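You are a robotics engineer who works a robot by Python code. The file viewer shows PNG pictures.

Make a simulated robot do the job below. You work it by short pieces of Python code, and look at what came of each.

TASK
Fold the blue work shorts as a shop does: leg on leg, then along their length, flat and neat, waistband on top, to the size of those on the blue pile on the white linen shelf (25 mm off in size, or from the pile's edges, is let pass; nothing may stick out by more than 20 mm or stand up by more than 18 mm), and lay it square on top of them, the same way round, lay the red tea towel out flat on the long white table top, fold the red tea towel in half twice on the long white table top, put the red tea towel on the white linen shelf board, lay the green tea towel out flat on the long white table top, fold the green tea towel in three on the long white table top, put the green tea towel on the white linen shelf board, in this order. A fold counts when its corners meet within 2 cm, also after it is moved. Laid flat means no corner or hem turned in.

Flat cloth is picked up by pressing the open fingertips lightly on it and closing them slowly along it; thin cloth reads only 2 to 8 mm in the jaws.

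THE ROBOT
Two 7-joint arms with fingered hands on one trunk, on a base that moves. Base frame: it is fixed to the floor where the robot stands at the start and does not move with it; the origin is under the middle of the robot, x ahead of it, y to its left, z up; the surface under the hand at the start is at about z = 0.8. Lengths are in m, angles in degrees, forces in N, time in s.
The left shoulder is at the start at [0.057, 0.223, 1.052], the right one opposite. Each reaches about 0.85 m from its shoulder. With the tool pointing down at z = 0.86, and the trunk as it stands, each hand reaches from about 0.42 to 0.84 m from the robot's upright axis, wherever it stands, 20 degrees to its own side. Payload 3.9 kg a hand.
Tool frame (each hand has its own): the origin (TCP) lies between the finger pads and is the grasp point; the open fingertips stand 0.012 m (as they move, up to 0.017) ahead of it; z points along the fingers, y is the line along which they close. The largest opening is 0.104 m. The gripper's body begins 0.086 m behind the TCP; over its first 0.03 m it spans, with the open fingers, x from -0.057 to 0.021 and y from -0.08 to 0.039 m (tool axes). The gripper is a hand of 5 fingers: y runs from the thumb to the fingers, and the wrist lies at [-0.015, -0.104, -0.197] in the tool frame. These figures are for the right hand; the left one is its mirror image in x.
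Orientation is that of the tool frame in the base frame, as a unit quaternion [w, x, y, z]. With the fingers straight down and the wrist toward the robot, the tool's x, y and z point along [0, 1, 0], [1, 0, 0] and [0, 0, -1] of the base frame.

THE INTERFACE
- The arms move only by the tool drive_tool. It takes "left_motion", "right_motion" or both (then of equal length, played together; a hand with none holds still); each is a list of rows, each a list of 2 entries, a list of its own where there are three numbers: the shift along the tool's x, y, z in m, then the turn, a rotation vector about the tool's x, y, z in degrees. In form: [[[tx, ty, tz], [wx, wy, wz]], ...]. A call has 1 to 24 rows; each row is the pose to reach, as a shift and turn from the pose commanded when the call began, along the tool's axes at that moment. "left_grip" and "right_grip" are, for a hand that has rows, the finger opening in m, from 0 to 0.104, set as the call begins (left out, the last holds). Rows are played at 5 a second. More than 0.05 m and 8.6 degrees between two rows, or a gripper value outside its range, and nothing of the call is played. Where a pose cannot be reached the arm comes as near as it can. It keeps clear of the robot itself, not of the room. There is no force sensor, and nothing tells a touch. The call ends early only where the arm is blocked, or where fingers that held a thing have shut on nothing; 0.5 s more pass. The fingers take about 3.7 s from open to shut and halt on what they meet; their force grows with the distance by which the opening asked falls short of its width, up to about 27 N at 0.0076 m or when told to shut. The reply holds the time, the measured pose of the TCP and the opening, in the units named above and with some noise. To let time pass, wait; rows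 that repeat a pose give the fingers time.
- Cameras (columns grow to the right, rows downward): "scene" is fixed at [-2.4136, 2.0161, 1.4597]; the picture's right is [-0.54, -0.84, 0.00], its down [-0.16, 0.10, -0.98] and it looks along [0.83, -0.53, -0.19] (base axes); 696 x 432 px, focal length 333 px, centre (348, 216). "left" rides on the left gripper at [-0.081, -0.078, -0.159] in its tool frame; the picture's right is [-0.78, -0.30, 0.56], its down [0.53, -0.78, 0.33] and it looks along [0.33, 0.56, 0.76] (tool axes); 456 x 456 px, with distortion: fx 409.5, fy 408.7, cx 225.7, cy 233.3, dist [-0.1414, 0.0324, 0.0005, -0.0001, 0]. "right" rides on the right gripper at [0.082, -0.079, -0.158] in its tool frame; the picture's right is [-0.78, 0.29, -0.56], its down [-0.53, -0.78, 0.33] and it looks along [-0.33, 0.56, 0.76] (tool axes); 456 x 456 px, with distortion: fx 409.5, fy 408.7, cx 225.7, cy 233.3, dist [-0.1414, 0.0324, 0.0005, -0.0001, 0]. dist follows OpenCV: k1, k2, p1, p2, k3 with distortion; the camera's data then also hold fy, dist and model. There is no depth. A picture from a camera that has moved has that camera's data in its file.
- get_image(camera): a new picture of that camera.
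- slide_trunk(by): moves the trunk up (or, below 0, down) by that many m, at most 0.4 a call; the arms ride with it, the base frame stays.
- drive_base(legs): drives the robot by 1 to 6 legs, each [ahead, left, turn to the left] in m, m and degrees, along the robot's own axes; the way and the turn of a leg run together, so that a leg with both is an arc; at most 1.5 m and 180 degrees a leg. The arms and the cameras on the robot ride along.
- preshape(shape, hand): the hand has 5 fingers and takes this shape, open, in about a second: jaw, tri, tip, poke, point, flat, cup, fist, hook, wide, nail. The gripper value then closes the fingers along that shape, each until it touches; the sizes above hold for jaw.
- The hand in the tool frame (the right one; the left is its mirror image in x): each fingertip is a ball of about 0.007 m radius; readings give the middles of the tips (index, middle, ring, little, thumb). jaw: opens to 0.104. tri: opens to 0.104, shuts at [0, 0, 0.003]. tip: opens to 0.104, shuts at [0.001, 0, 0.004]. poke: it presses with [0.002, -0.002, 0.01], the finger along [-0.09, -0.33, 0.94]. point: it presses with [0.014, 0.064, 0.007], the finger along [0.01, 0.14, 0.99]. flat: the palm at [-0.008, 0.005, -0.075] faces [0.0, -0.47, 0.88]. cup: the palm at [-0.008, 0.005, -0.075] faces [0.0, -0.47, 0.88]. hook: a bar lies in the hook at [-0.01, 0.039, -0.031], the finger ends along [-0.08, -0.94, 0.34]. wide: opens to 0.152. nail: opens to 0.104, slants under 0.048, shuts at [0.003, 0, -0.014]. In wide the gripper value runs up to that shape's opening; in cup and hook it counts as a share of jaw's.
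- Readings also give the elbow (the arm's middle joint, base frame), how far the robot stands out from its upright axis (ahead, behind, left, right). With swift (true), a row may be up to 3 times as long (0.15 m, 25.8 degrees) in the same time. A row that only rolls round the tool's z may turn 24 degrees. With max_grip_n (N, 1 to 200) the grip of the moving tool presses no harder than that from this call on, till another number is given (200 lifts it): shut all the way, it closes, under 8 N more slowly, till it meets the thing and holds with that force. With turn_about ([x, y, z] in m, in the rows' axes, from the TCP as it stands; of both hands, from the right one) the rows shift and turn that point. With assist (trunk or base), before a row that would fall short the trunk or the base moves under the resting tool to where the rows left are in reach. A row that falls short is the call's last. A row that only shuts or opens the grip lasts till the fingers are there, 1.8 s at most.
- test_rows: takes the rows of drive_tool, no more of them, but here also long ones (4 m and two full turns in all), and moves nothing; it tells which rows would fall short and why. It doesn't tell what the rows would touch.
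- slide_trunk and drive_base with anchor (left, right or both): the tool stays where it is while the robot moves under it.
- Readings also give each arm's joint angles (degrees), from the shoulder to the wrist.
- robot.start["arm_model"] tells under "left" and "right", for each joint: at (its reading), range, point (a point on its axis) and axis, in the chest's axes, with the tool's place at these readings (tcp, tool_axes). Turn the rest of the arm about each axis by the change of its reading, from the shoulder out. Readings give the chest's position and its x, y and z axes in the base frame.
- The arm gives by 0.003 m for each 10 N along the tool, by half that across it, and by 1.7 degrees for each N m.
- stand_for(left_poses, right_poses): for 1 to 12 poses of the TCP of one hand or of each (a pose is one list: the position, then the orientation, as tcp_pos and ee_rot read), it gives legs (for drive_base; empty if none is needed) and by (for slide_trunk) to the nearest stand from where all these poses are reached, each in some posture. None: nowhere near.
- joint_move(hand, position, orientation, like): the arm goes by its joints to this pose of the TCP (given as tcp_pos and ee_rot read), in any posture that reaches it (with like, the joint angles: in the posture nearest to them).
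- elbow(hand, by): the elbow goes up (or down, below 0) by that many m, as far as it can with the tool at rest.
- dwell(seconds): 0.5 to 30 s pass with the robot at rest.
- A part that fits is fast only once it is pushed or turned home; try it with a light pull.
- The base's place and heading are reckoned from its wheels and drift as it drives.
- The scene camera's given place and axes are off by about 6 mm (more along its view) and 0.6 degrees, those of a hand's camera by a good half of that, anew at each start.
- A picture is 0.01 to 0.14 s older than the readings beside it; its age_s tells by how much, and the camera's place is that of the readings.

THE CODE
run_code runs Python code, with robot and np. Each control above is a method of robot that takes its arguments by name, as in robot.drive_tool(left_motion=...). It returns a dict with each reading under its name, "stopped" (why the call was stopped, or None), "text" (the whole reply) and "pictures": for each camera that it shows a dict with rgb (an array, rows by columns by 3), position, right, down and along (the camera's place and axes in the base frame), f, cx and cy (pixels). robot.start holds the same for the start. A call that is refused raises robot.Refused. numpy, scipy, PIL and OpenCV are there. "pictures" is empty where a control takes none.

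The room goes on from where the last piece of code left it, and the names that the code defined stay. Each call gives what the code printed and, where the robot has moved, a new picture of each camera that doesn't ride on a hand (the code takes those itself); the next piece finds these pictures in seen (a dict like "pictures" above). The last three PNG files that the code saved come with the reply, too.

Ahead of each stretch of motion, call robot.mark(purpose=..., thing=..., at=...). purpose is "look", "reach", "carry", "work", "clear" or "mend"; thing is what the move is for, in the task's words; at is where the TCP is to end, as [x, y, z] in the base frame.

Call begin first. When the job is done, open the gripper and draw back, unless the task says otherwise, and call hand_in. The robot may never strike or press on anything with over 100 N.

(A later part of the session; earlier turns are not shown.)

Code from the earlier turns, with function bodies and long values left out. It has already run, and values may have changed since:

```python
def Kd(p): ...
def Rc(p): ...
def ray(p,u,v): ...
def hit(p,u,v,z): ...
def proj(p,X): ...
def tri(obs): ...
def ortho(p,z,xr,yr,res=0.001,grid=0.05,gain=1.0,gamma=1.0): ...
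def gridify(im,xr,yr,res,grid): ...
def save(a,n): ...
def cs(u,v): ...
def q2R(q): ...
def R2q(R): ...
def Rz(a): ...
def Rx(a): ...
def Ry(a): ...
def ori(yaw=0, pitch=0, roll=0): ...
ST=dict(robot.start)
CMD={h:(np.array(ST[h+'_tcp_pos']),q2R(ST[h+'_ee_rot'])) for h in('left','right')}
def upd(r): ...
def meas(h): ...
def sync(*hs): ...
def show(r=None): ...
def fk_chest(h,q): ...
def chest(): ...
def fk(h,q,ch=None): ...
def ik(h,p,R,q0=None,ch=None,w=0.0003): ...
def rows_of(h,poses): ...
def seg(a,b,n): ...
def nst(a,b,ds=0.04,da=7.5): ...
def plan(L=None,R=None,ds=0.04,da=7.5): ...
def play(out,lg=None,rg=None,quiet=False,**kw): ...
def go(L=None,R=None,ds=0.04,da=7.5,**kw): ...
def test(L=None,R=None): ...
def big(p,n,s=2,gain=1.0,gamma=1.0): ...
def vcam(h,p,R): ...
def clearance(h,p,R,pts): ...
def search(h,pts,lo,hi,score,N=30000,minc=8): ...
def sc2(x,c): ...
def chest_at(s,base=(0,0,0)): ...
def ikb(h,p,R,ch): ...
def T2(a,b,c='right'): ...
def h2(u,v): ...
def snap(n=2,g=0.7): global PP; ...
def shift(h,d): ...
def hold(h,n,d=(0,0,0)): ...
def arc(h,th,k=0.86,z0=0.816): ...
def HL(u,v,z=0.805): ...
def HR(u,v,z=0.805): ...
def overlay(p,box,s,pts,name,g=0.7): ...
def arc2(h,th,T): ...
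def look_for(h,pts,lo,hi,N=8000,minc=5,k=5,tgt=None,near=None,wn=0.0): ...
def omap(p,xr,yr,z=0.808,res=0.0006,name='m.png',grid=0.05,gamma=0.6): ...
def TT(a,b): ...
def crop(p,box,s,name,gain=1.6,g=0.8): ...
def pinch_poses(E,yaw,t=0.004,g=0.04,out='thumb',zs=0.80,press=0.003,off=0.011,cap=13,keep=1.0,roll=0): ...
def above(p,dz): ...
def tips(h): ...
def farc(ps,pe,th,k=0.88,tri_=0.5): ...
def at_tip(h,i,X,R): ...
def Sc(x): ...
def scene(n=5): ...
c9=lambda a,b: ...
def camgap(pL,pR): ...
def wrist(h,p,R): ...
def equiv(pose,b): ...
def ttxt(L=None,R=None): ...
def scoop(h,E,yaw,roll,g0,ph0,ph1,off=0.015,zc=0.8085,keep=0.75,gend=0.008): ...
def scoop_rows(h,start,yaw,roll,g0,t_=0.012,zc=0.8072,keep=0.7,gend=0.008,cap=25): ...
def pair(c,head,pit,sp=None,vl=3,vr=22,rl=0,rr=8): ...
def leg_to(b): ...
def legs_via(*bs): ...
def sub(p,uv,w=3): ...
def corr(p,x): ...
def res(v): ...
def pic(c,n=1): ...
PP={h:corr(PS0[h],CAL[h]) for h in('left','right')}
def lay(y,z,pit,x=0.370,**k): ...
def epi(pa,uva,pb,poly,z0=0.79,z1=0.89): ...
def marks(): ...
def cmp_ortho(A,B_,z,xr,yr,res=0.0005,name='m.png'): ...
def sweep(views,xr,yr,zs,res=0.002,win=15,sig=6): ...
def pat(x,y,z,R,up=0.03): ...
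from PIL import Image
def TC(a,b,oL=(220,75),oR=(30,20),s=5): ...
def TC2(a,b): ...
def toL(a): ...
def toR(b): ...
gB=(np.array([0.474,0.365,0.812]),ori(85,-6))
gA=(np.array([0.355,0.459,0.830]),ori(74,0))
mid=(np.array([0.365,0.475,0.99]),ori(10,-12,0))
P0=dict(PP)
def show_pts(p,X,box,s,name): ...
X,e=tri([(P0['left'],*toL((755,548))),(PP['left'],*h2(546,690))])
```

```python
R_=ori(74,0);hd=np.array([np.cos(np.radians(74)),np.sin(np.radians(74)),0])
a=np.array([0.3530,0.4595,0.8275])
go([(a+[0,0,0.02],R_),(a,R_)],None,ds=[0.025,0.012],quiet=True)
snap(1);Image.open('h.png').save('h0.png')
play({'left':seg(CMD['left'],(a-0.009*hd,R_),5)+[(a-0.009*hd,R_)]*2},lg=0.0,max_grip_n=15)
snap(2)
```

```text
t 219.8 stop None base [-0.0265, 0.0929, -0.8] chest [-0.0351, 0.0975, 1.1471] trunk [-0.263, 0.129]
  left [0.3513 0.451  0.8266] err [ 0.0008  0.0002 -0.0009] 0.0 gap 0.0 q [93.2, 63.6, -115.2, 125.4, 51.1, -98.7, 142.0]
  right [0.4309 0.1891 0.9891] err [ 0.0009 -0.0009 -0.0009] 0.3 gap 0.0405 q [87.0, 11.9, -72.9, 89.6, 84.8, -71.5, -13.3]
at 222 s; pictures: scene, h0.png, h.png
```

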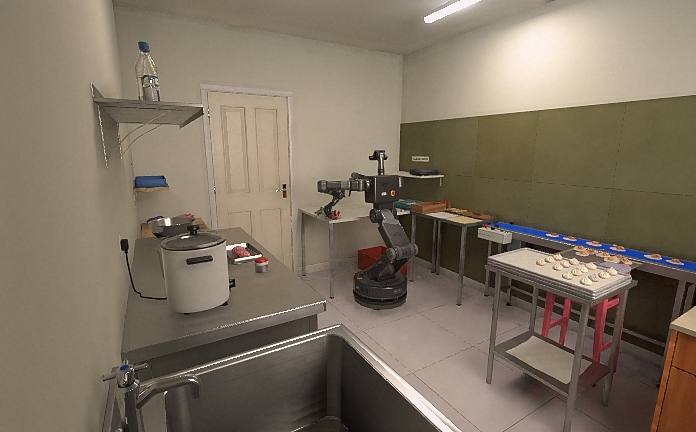

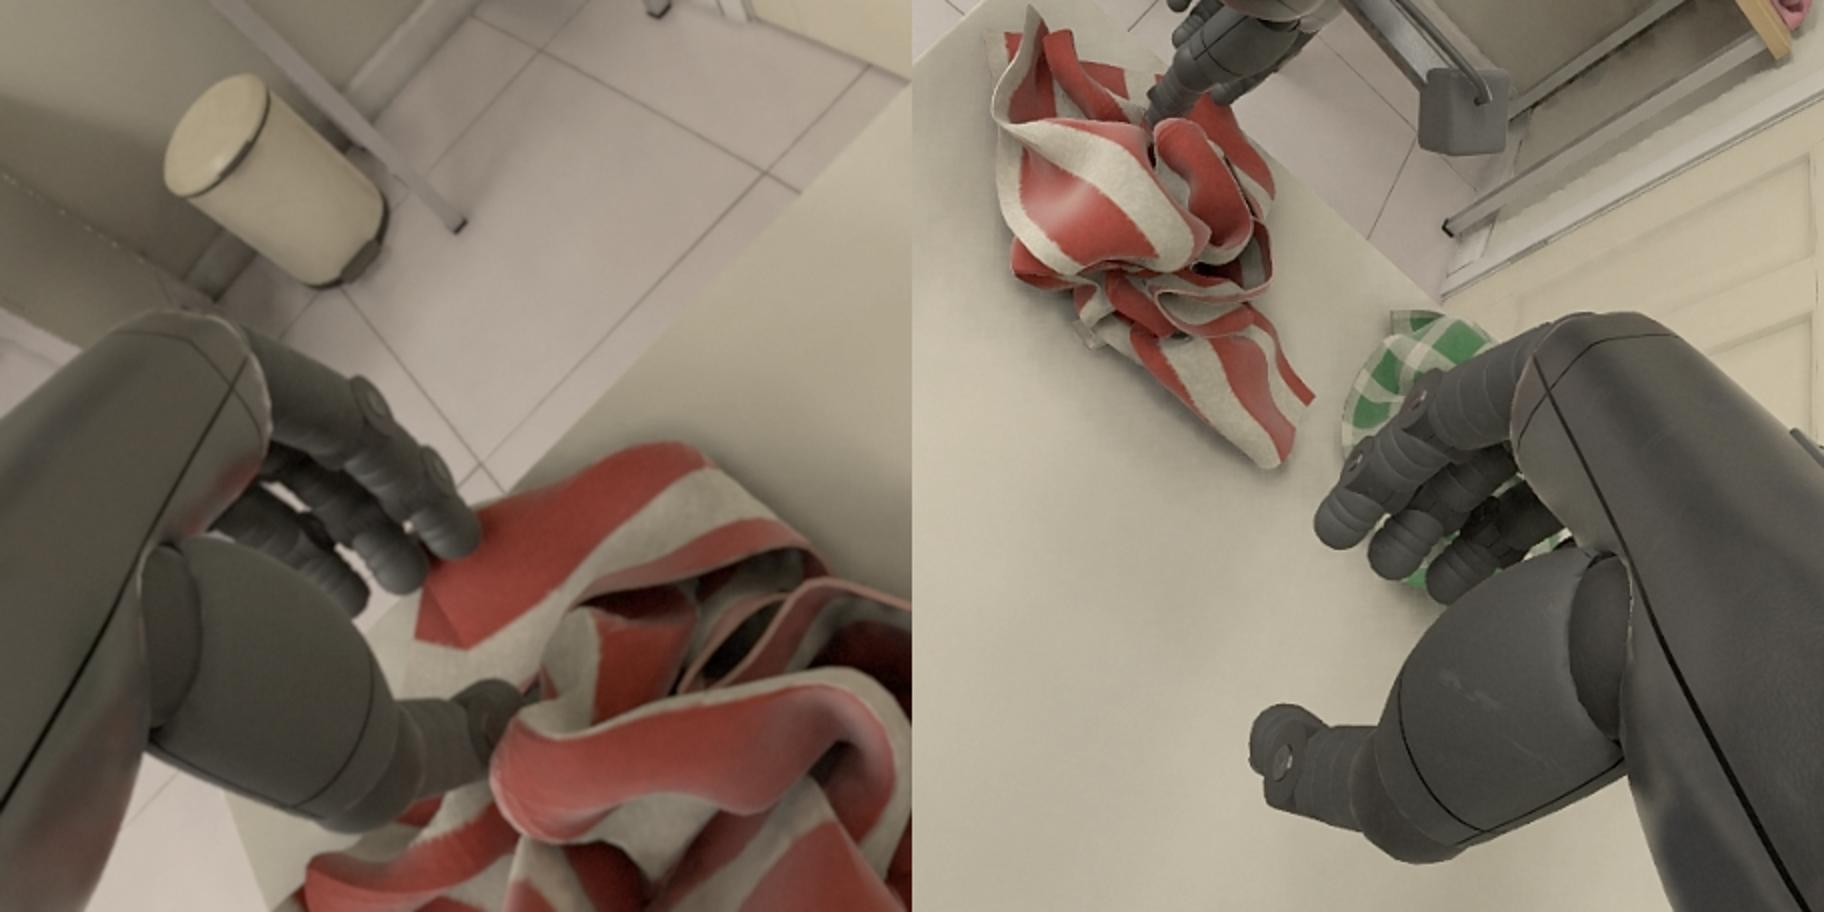

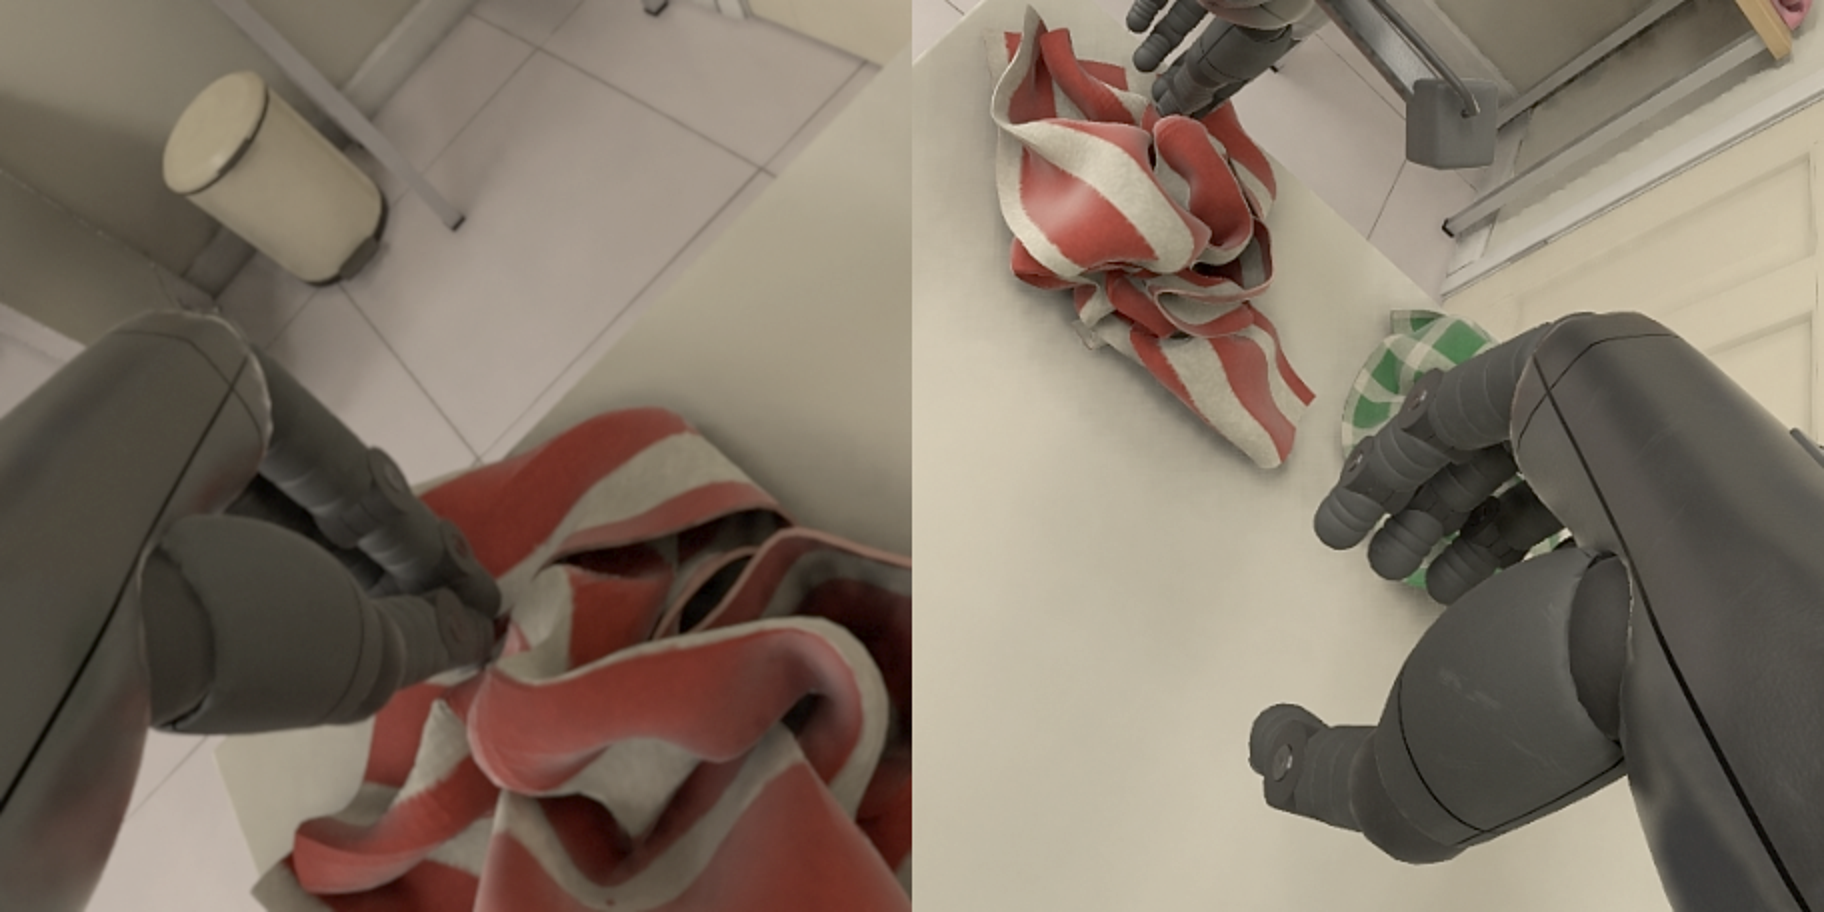

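```python
go([shift('left',(0,0.004,0.04))],None,ds=0.015)
snap(3)
```

```text
t 225.5 stop None base [-0.0265, 0.0929, -0.8] chest [-0.0352, 0.0975, 1.1471] trunk [-0.263, 0.129]
  left [0.3512 0.4553 0.8668] err [ 0.0007  0.0005 -0.0007] 0.0 gap 0.0 q [97.4, 66.4, -111.6, 127.9, 55.2, -102.7, 138.0]
  right [0.4309 0.1891 0.9891] err [ 0.0009 -0.0009 -0.0009] 0.3 gap 0.0405 q [87.0, 12.0, -72.9, 89.6, 84.8, -71.5, -13.3]
at 228 s; pictures: scene, h.png
```

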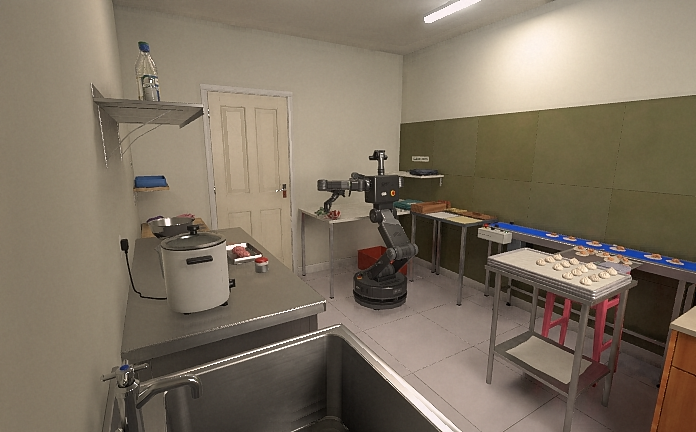

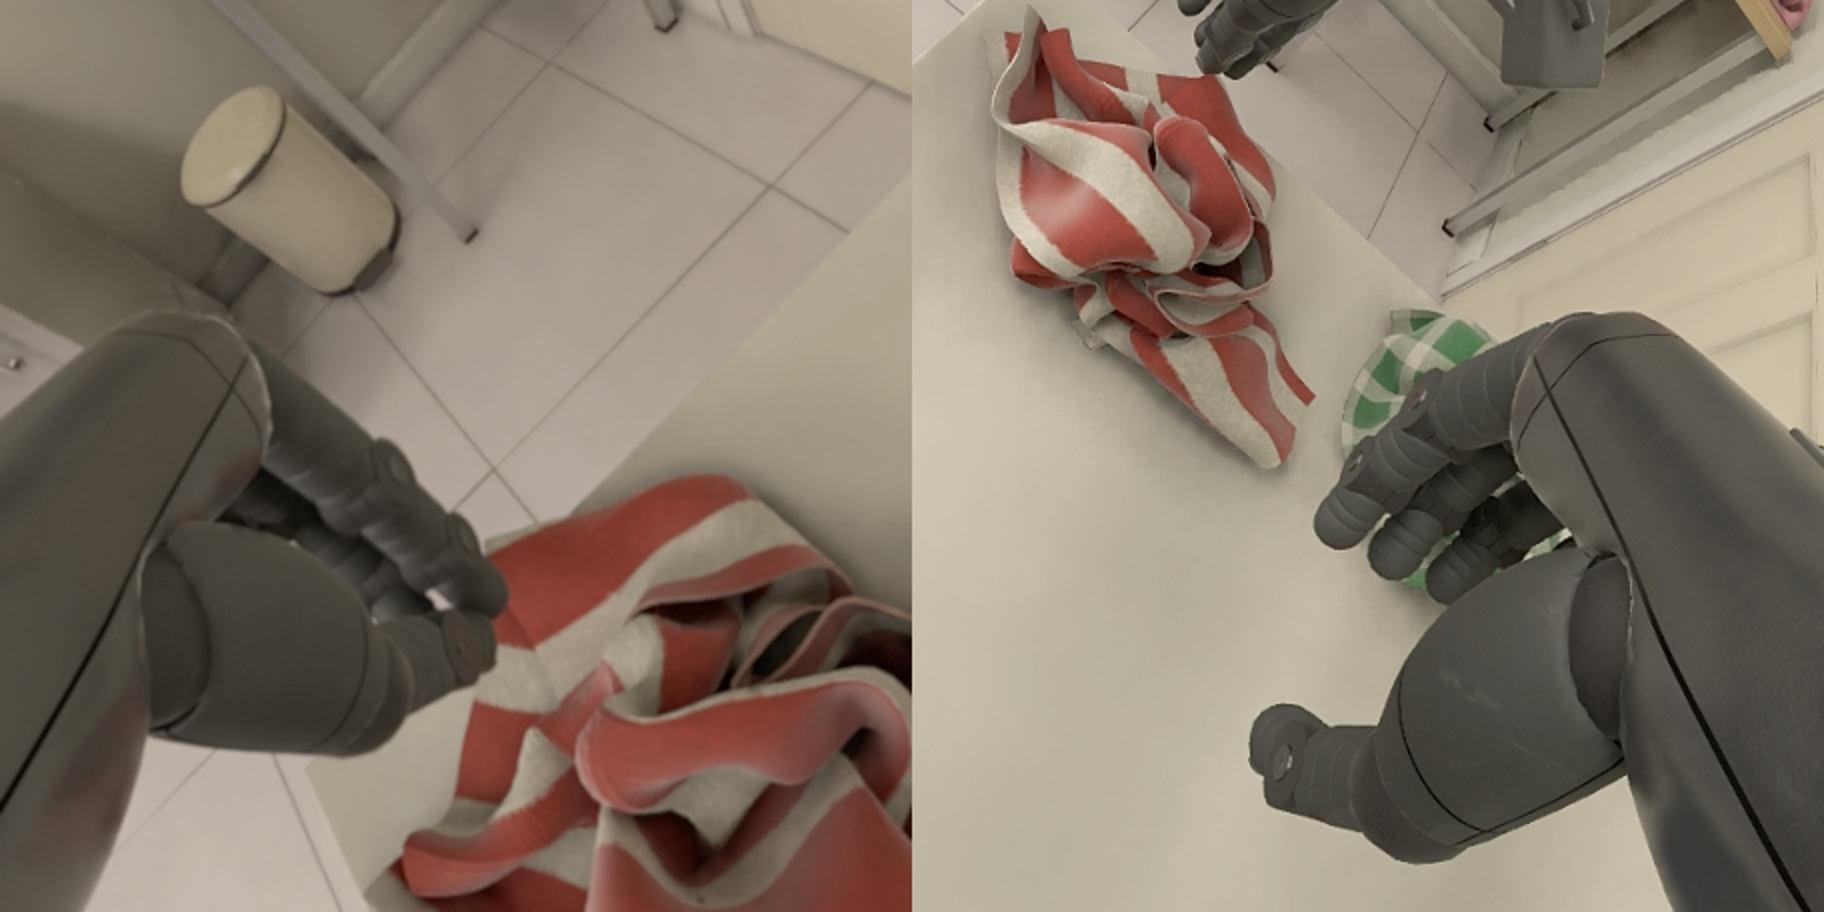

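```python
print(HR(1316,402,0.803),HR(1306,410,0.803),HR(1296,430,0.806),HR(1278,355,0.812),HR(1290,383,0.806),HR(1344,420,0.815))
omap(PP['right'],(0.38,0.58),(0.27,0.47),z=0.804,res=0.00025,grid=0.02)
for yaw,pit,ro in [(72,-6,0),(72,-6,-8),(65,-6,-8),(72,0,-8)]:
    p=np.array([0.474,0.362,0.812]);R_=ori(yaw,pit,ro)
    print(yaw,pit,ro,ik('right',p,R_),ik('right',*equiv((p,R_),(-0.0265,0.093,10)))[1:],ik('right',*equiv((p,R_),(0.0,0.15,0)))[1:])
print(ST['left_fingertips'],ST['right_fingertips'])
```

```text
[0.4954 0.3631 0.803 ] [0.4916 0.3551 0.803 ] [0.489  0.3393 0.806 ] [0.4612 0.3671 0.812 ] [0.4759 0.3613 0.806 ] [0.5088 0.3557 0.815 ]
72 -6 0 (array([ 77., -21., -90.,  40.,  82., -49., -13.]), 0.0119, 3.2) (0.0, 0.0) (0.0, 0.0)
72 -6 -8 (array([ 77., -21., -90.,  45.,  70., -49.,  -7.]), 0.009, 2.4) (0.0, 0.0) (0.0, 0.0)
65 -6 -8 (array([ 76., -21., -90.,  46.,  64., -50.,   4.]), 0.0092, 2.5) (0.0, 0.0) (0.0, 0.0)
72 0 -8 (array([ 74., -20., -86.,  45.,  66., -47.,  -9.]), 0.0, 0.0) (0.0, 0.0) (0.0, 0.0)
[[-0.0065, 0.0031, 0.0053], [0.0106, 0.0027, 0.0038], [0.0282, 0.0037, 0.0002], [0.0431, 0.0067, -0.012], [0.0007, -0.005, 0.0035]] [[0.0061, 0.0265, 0.0041], [-0.0109, 0.0276, 0.0035], [-0.0268, 0.0277, 0.0015], [-0.0421, 0.03, -0.012], [-0.0003, -0.0284, 0.0033]]
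at 228 s; pictures: m.png
```

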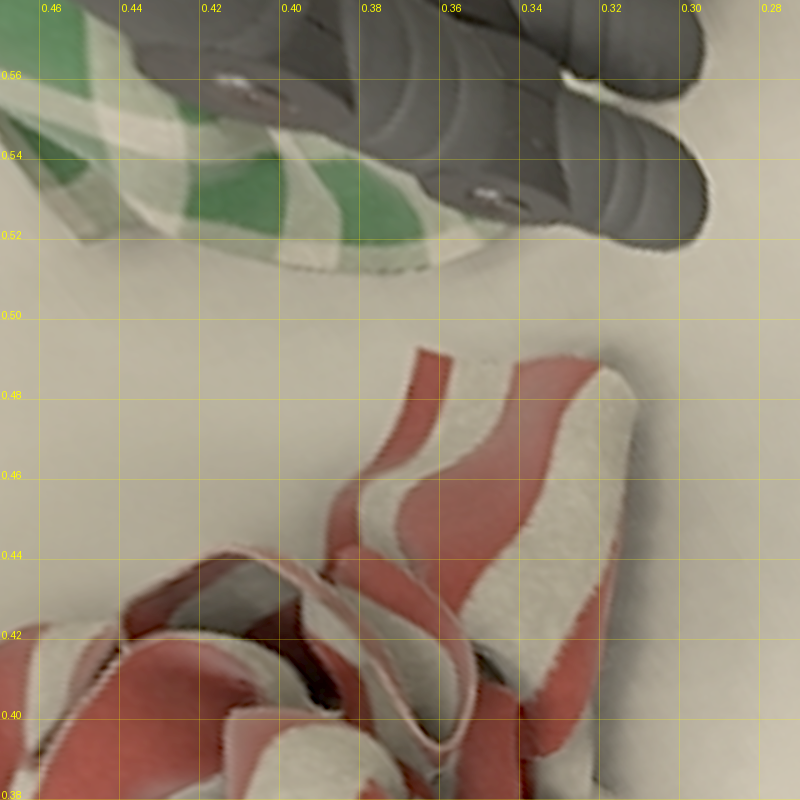

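```python
hp=[(0.48+dx,0.08+dy,z) for dx,dy in((0.06,0.04),(-0.06,-0.04)) for z in (0.85,1.0,1.15)]
VLs=look_for('left',hp,[0.25,0.30,0.90,-60,-20,-100],[0.50,0.60,1.15,40,50,-45],N=12000,minc=3,k=8)
for tr in (0.085,0.05,0.02):
    print(tr,ikb('right',np.array([0.474,0.362,0.812]),ori(74,-3,-3),chest_at(tr,(-0.0265,0.093,-0.8))))
```

```text
0.31 [0.434, 0.307, 1.106, -28.0, 18.0, -47.0] 4 [ 69.  73. -51. 103. 134. -52.  -2.] [0.35 0.42 1.24]
0.294 [0.477, 0.378, 1.145, -32.0, -3.0, -63.0] 14 [ 87.  58. -61.  64. 140. -88.   7.] [0.47 0.5  1.29]
0.29 [0.345, 0.302, 1.089, -25.0, 12.0, -46.0] 14 [109.  89. -96. 123. 136. -44.   5.] [0.27 0.4  1.24]
0.255 [0.472, 0.394, 1.139, -31.0, -4.0, -66.0] 15 [ 83.  59. -57.  63. 141. -90.   8.] [0.47 0.53 1.28]
0.244 [0.372, 0.338, 1.092, -25.0, 14.0, -48.0] 16 [105.  88. -95. 113. 145. -48.  -7.] [0.29 0.45 1.23]
0.238 [0.388, 0.403, 1.12, -28.0, 9.0, -50.0] 20 [ 99.  84. -83.  95. 148. -68.  -8.] [0.33 0.51 1.27]
0.23 [0.378, 0.386, 1.135, -25.0, 17.0, -49.0] 33 [111.  89. -95. 104. 151. -58. -11.] [0.29 0.5  1.27]
0.227 [0.343, 0.421, 1.143, -15.0, 0.0, -59.0] 5 [ 127.   96. -105.  104.  144.  -68.   15.] [0.29 0.53 1.29]
703
0.085 (array([ 79., -21., -90.,  42.,  79., -47., -13.]), 0.006, 1.6)
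0.05 (array([ 85., -21., -90.,  45.,  81., -51., -10.]), 0.0016, 0.4)
0.02 (array([ 84., -21., -77.,  49.,  70., -60.,  -9.]), 0.0, 0.0)
at 228 s; pictures: none, as the robot has not moved
```

```python
robot.mark(purpose='reach',thing='red tea towel',at=[0.474,0.358,0.812])
r_=robot.drive_base(legs=[leg_to((-0.01,0.15,0))]);upd(r_);sync('left','right');show()
stL=(np.array([0.34,0.56,1.08]),ori(-15,0,-55))
midL=(np.array([0.35,0.55,0.97]),ori(30,0,-25))
st,rows=pinch_poses((0.475,0.368),76,t=0.002,g=0.028,out='fingers',zs=0.8025,press=0.003,off=0.012,keep=0.8,roll=-2)
print(st[0],rows[-1][0])
aR=above(st,0.045);mR=(np.array([0.46,0.30,0.93]),ori(80,-3,-4))
print(ttxt([midL,stL],[mR,aR]))
```

```text
t 230.3 stop None base [-0.0067, 0.1552, -0.5] chest [-0.0195, 0.1543, 1.1471] trunk [-0.262, 0.129]
  left [0.3619 0.5166 0.8664] err [0. 0. 0.] 0.0 gap 0.0 q [97.3, 66.3, -111.6, 128.0, 55.2, -102.8, 138.2]
  right [0.4452 0.2511 0.9889] err [0. 0. 0.] 0.0 gap 0.0405 q [87.0, 12.1, -72.9, 89.8, 84.8, -71.4, -13.3]
[0.47283528 0.3593178  0.81118995] [0.47052867 0.35006646 0.81117513]
every row is in reach
at 231 s; pictures: scene
```

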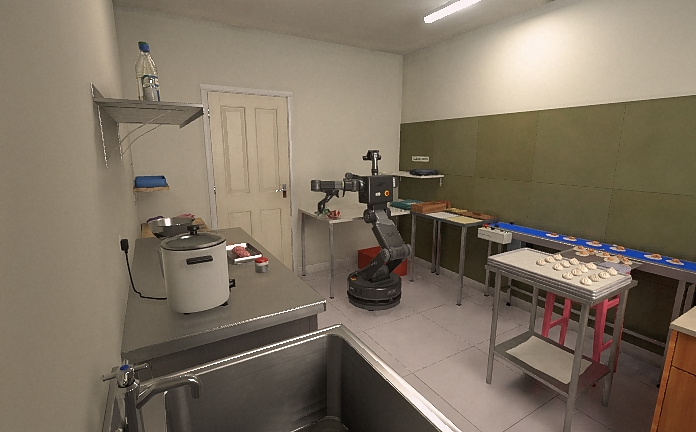

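```python
go([midL,stL],[mR,aR],da=8.3,lg=0.05,rg=0.028)
snap(3);print(tips('right'))
omap(PP['right'],(0.40,0.56),(0.29,0.45),z=0.803,res=0.0002,grid=0.02)
```

```text
t 236.7 stop None base [-0.0068, 0.1551, -0.5] chest [-0.0201, 0.1562, 1.1472] trunk [-0.262, 0.129]
  left [0.3399 0.5607 1.0798] err [-0.0001  0.0007 -0.0002] 0.2 gap 0.0483 q [119.3, 99.9, -104.2, 94.5, 144.0, -76.0, -1.9]
  right [0.4731 0.3601 0.8567] err [0.0003 0.0008 0.0005] 0.2 gap 0.03 q [80.5, -5.5, -87.4, 64.7, 79.2, -52.0, -7.7]
[[0.4725 0.3821 0.8521]
 [0.4894 0.378  0.8523]
 [0.505  0.3742 0.8563]
 [0.5202 0.3732 0.8699]
 [0.4679 0.3384 0.8552]]
at 237 s; pictures: scene, h.png, m.png
```

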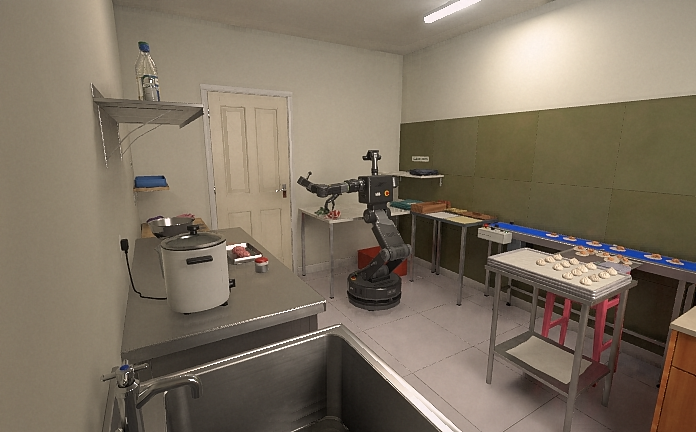

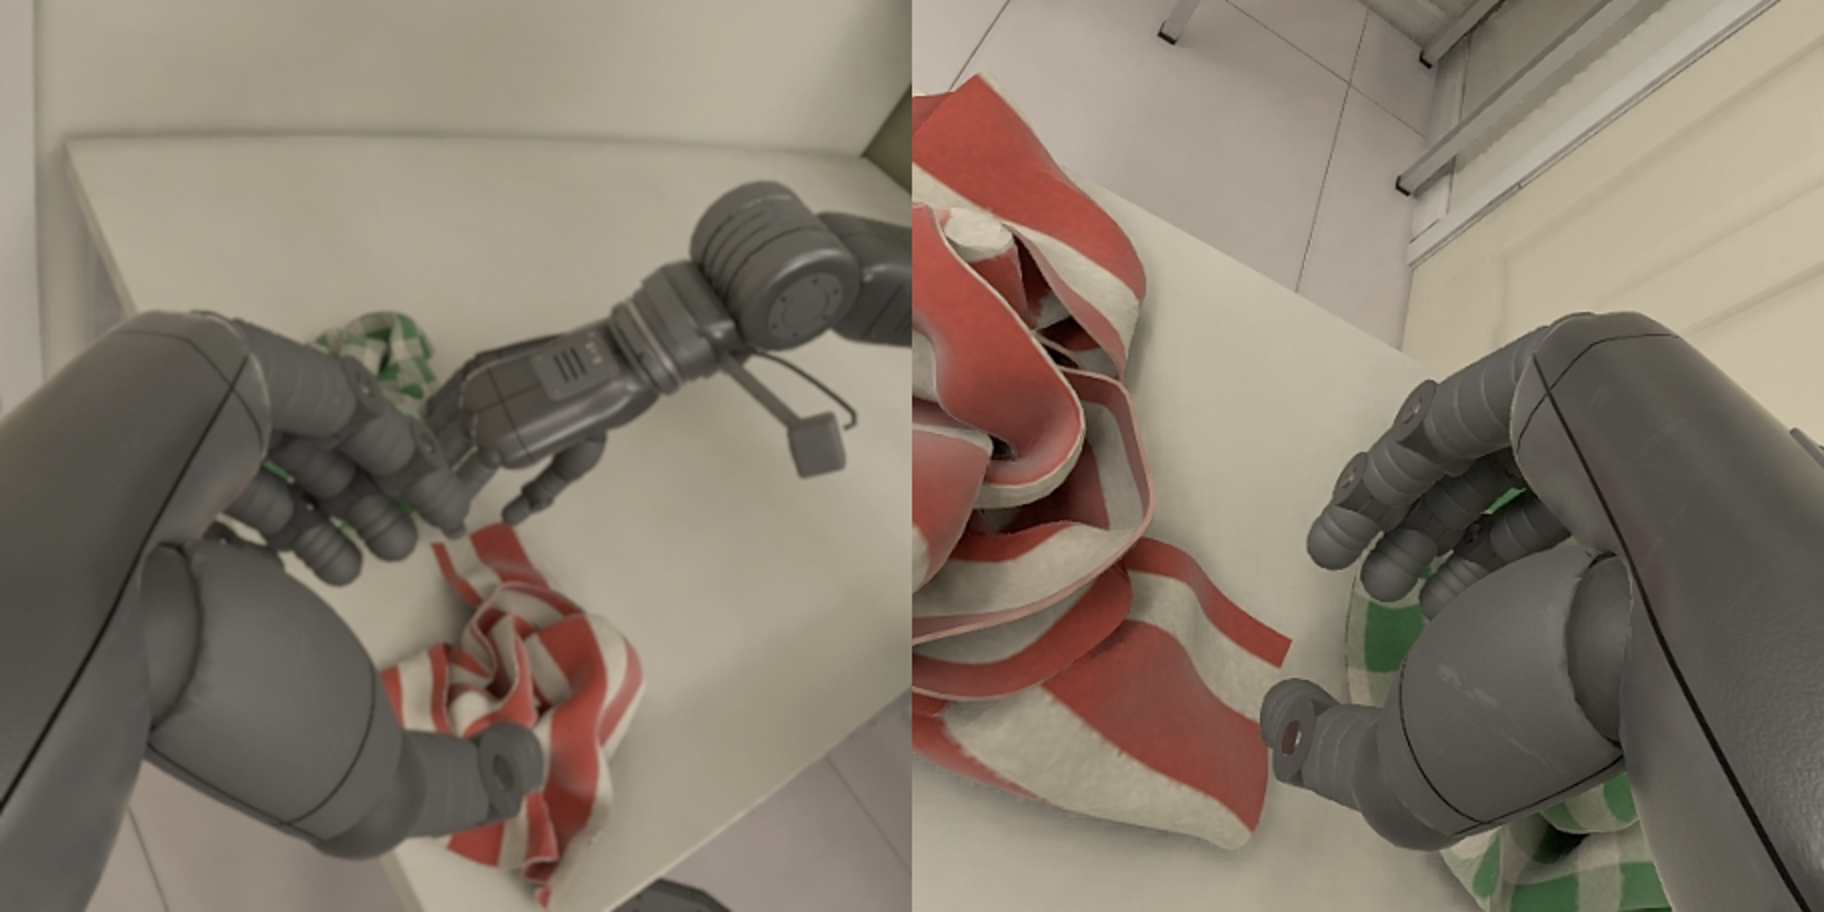

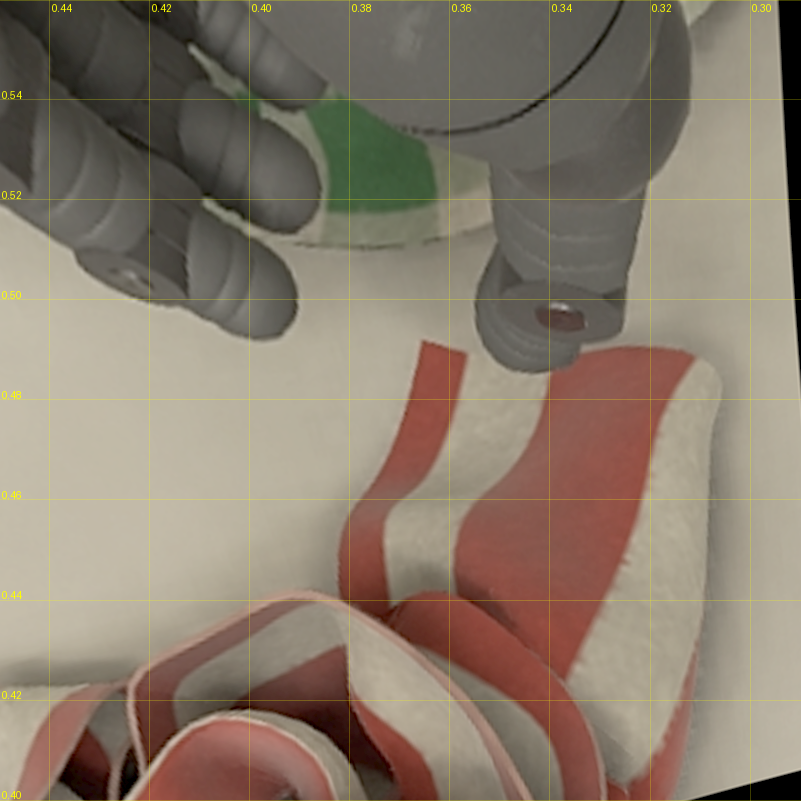

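```python
st,rows=pinch_poses((0.4775,0.368),76,t=0.002,g=0.028,out='fingers',zs=0.8025,press=0.003,off=0.012,keep=0.7,roll=-1)
go(None,[above(st,0.012),st],ds=[0.02,0.006],quiet=True)
print(tips('right'))
snap(1);Image.open('h.png').save('h0.png')
play({'right':rows+[rows[-1]]*2},rg=0.0,max_grip_n=18)
snap(1);Image.open('h.png').save('h1.png')
go(None,[shift('right',(0,0,0.035))],ds=0.012)
snap(2)
```

```text
[[0.4758 0.3823 0.8083]
 [0.4927 0.3782 0.8083]
 [0.5073 0.3742 0.8121]
 [0.5231 0.3729 0.8256]
 [0.4712 0.3386 0.8113]]
t 240.3 stop None base [-0.0068, 0.1551, -0.5] chest [-0.0202, 0.156, 1.1472] trunk [-0.262, 0.129]
  left [0.3397 0.5606 1.0798] err [-0.0003  0.0006 -0.0002] 0.2 gap 0.0483 q [119.3, 99.9, -104.2, 94.5, 144.0, -76.0, -1.9]
  right [0.4741 0.3524 0.8124] err [0.0008 0.0012 0.0012] 0.3 gap 0.006 q [75.9, -5.9, -88.1, 60.9, 78.6, -50.1, -11.5]
t 241.4 stop None base [-0.0068, 0.1551, -0.5] chest [-0.0202, 0.1561, 1.1473] trunk [-0.262, 0.129]
  left [0.3398 0.5607 1.0796] err [-0.0002  0.0007 -0.0004] 0.2 gap 0.0483 q [119.3, 99.9, -104.3, 94.5, 144.0, -76.0, -1.9]
  right [0.4738 0.3523 0.8466] err [0.0005 0.0011 0.0004] 0.3 gap 0.0047 q [79.8, -5.1, -87.8, 63.8, 80.6, -52.3, -9.3]
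at 241 s; pictures: scene, h0.png, h1.png, h.png
```

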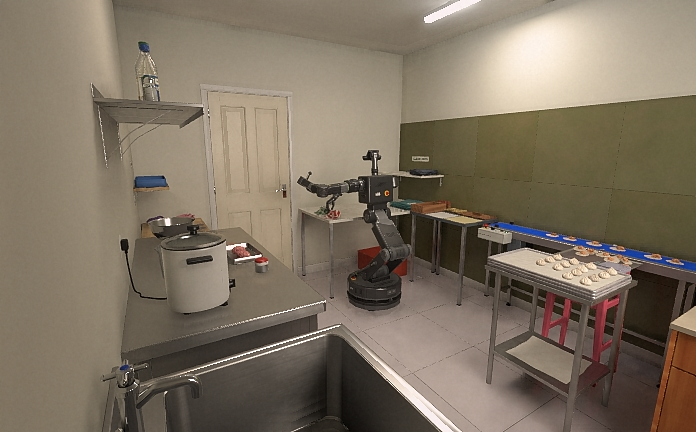

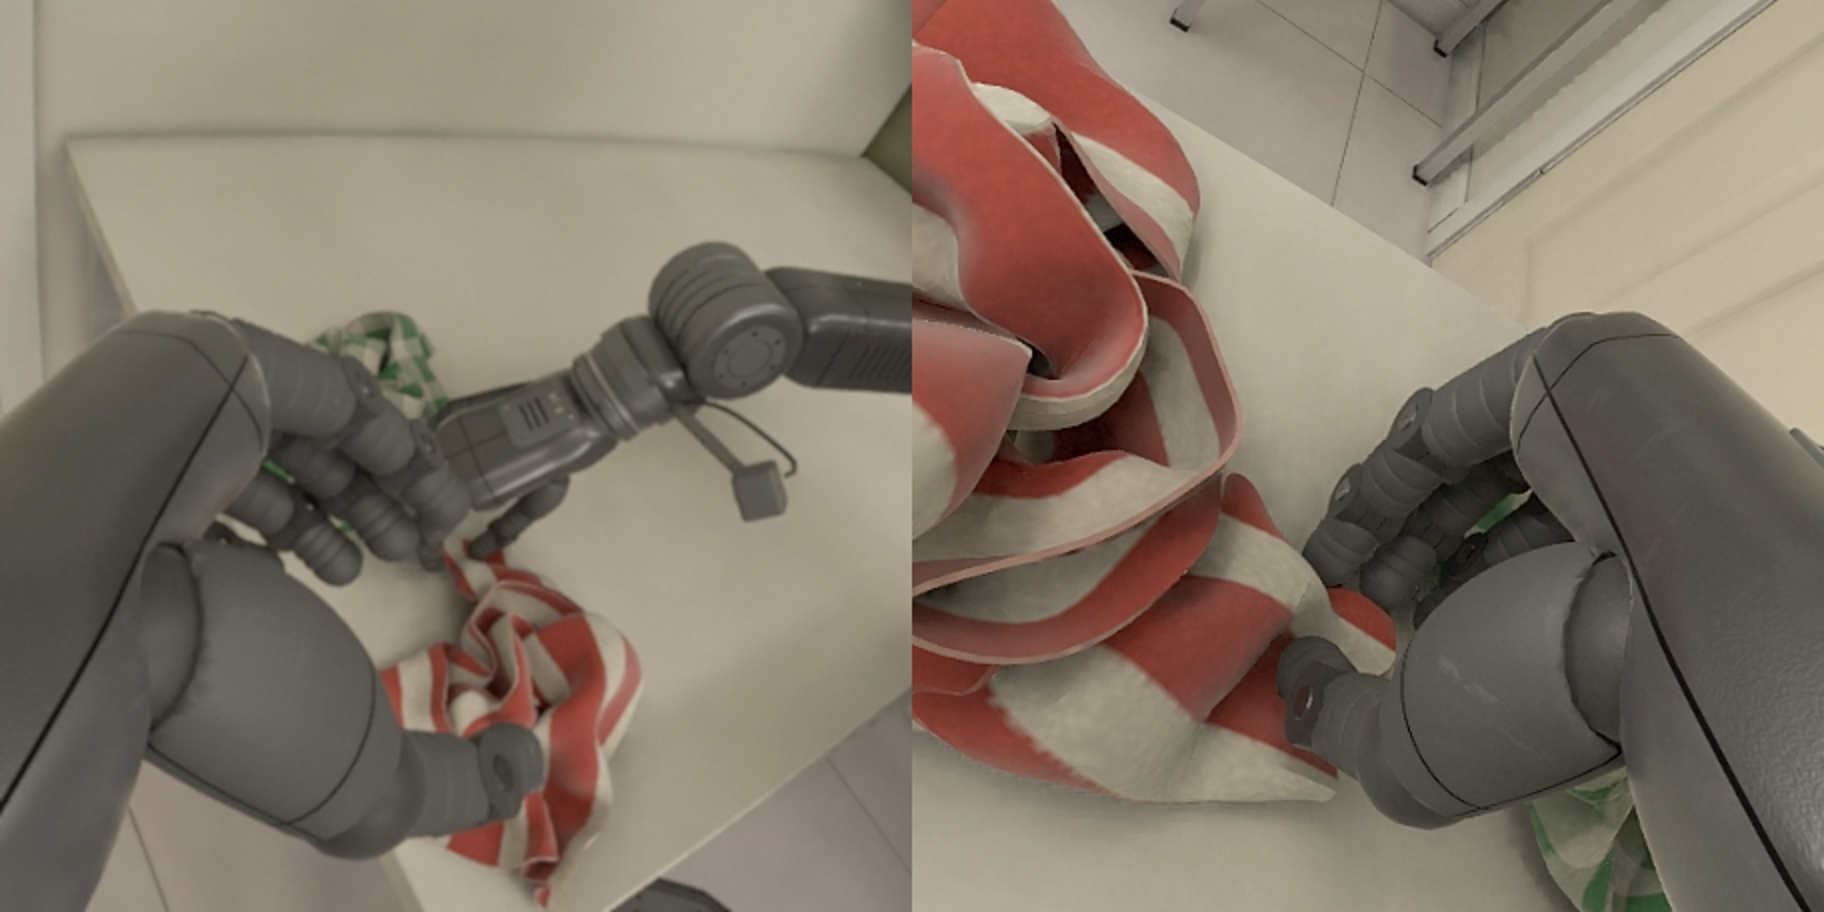

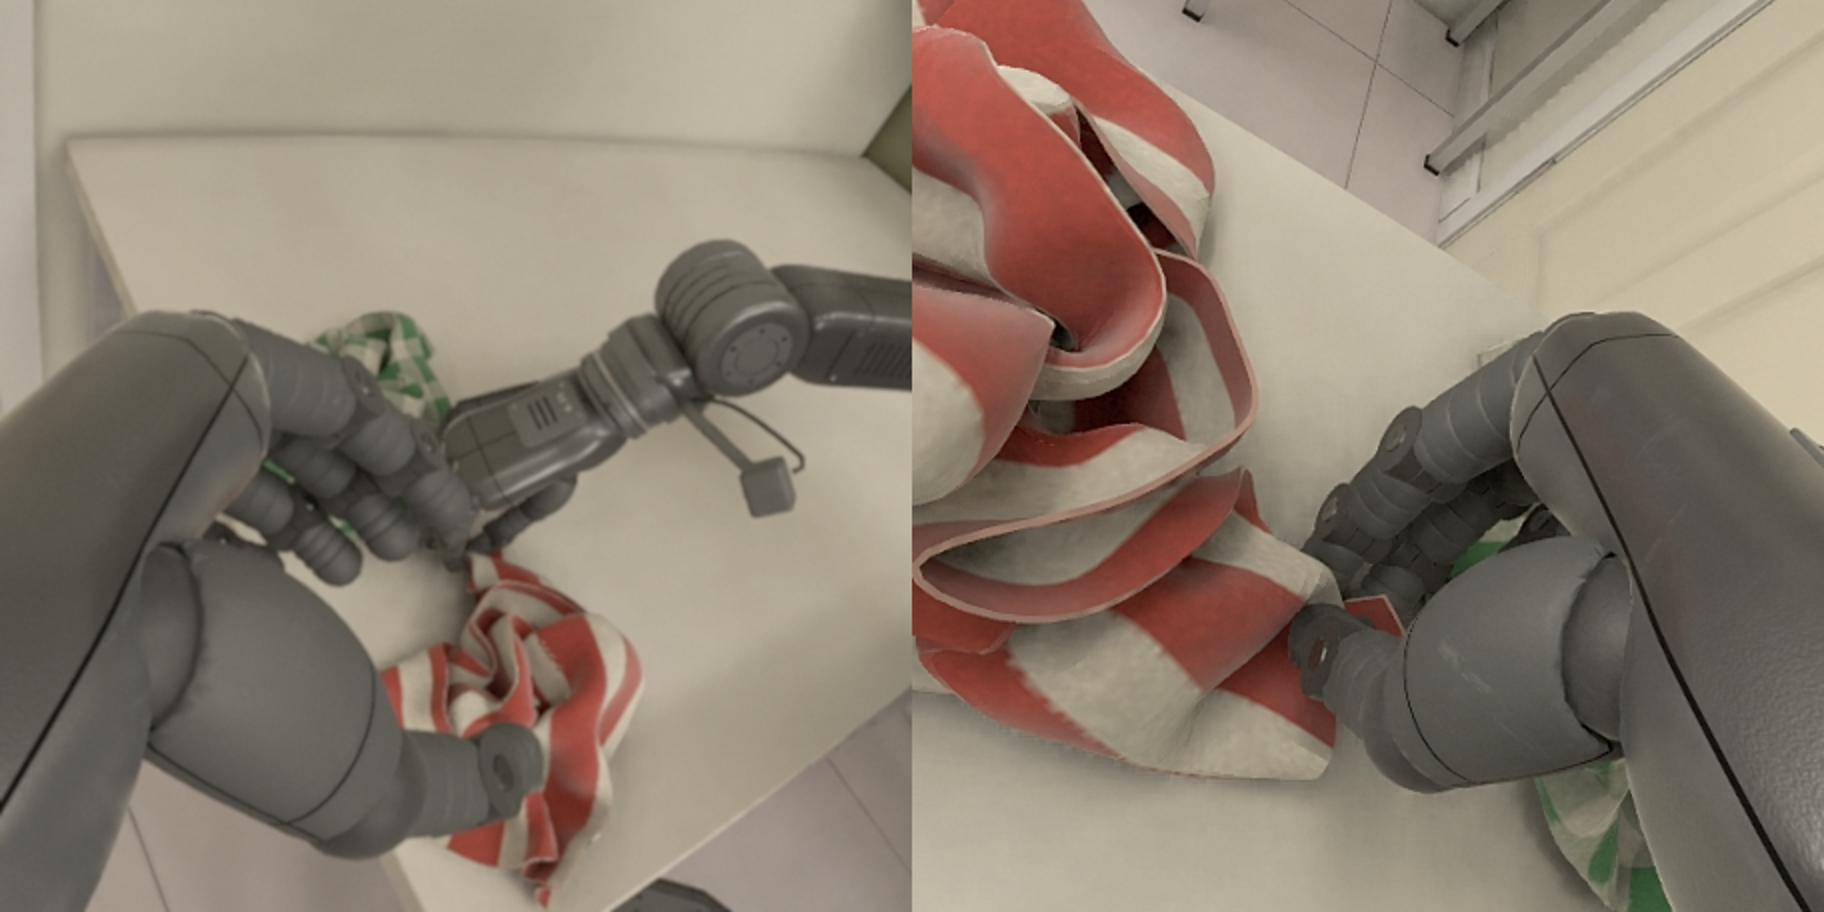

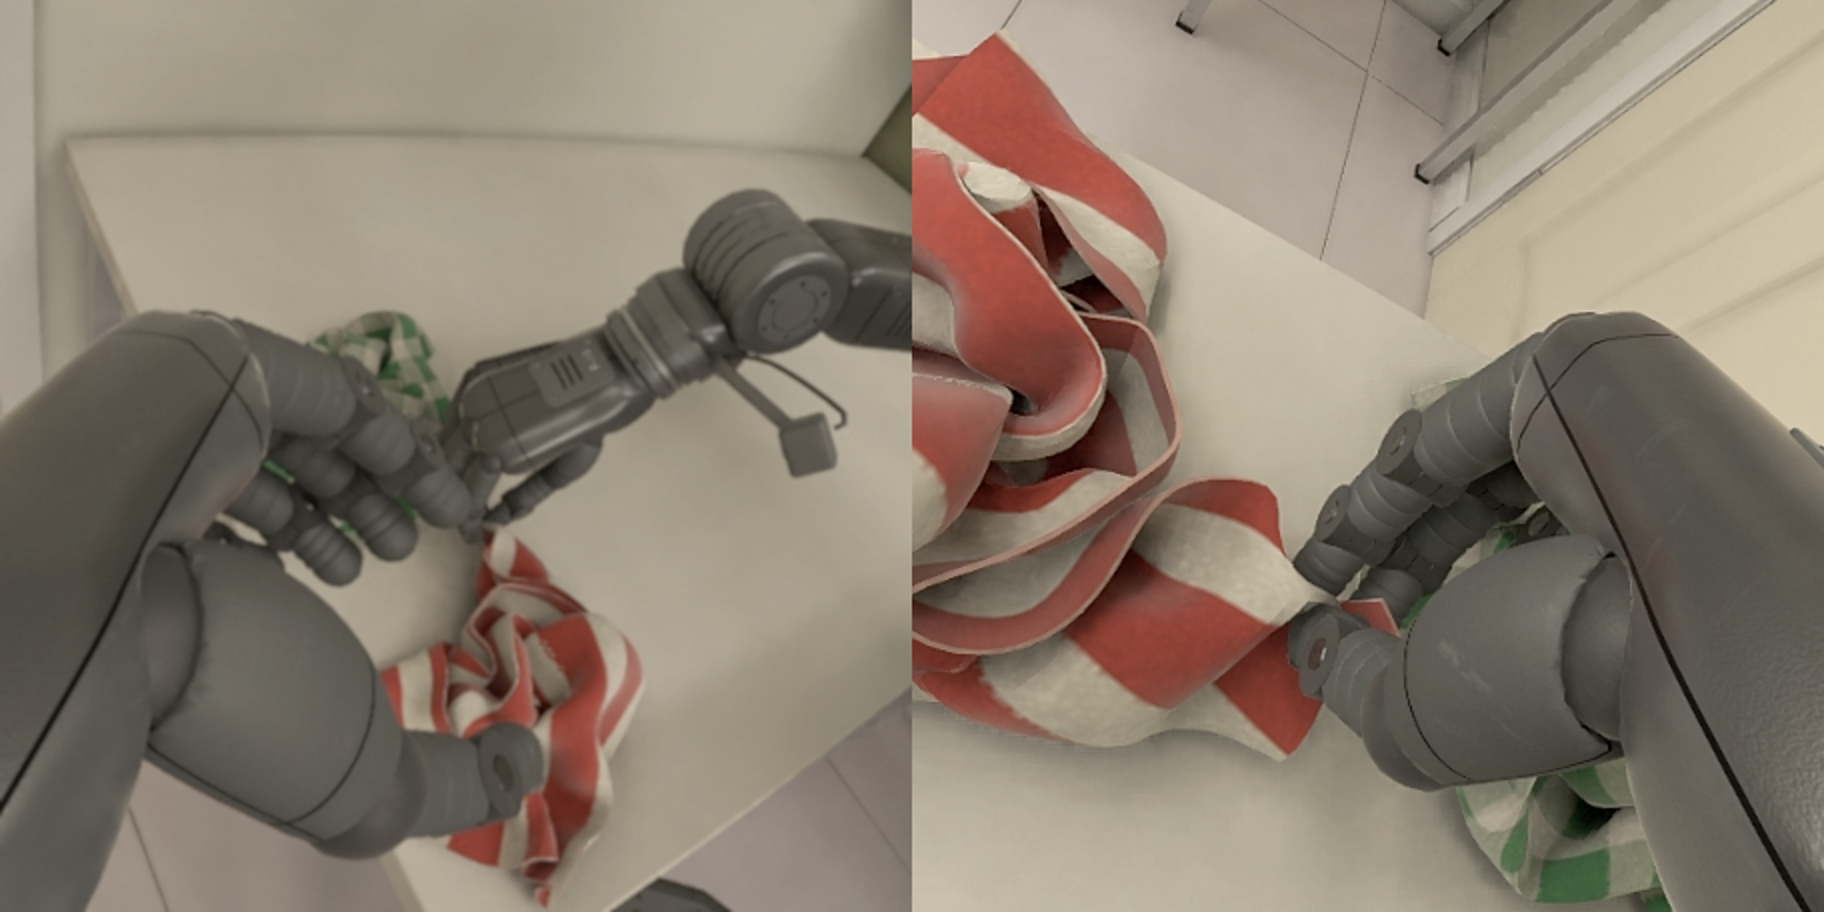

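```python
W=[(np.array([0.44,0.32,0.98]),ori(70,0,0)),(np.array([0.44,0.22,1.2]),ori(48,10,0)),(np.array([0.48,0.10,1.43]),ori(22,25,0))]
print(ttxt(None,W))
robot.mark(purpose='work',thing='red tea towel',at=W[-1][0].tolist())
go(None,W,ds=0.035)
snap(2)
sc=scene(3);crop(sc,(290,110,440,260),6,'s.png',gain=1.2)
```

```text
every row is in reach
t 246.5 stop None base [-0.0068, 0.1551, -0.5] chest [-0.0205, 0.1547, 1.1464] trunk [-0.262, 0.129]
  left [0.3392 0.5606 1.0799] err [-0.0008  0.0006 -0.0001] 0.2 gap 0.0483 q [119.4, 99.9, -104.2, 94.3, 144.1, -76.2, -2.0]
  right [0.48   0.1013 1.4305] err [0.     0.0013 0.0005] 0.1 gap 0.0047 q [133.0, 22.8, -64.1, 74.7, 80.3, -86.8, 35.4]
at 250 s; pictures: scene, h.png, s.png
```

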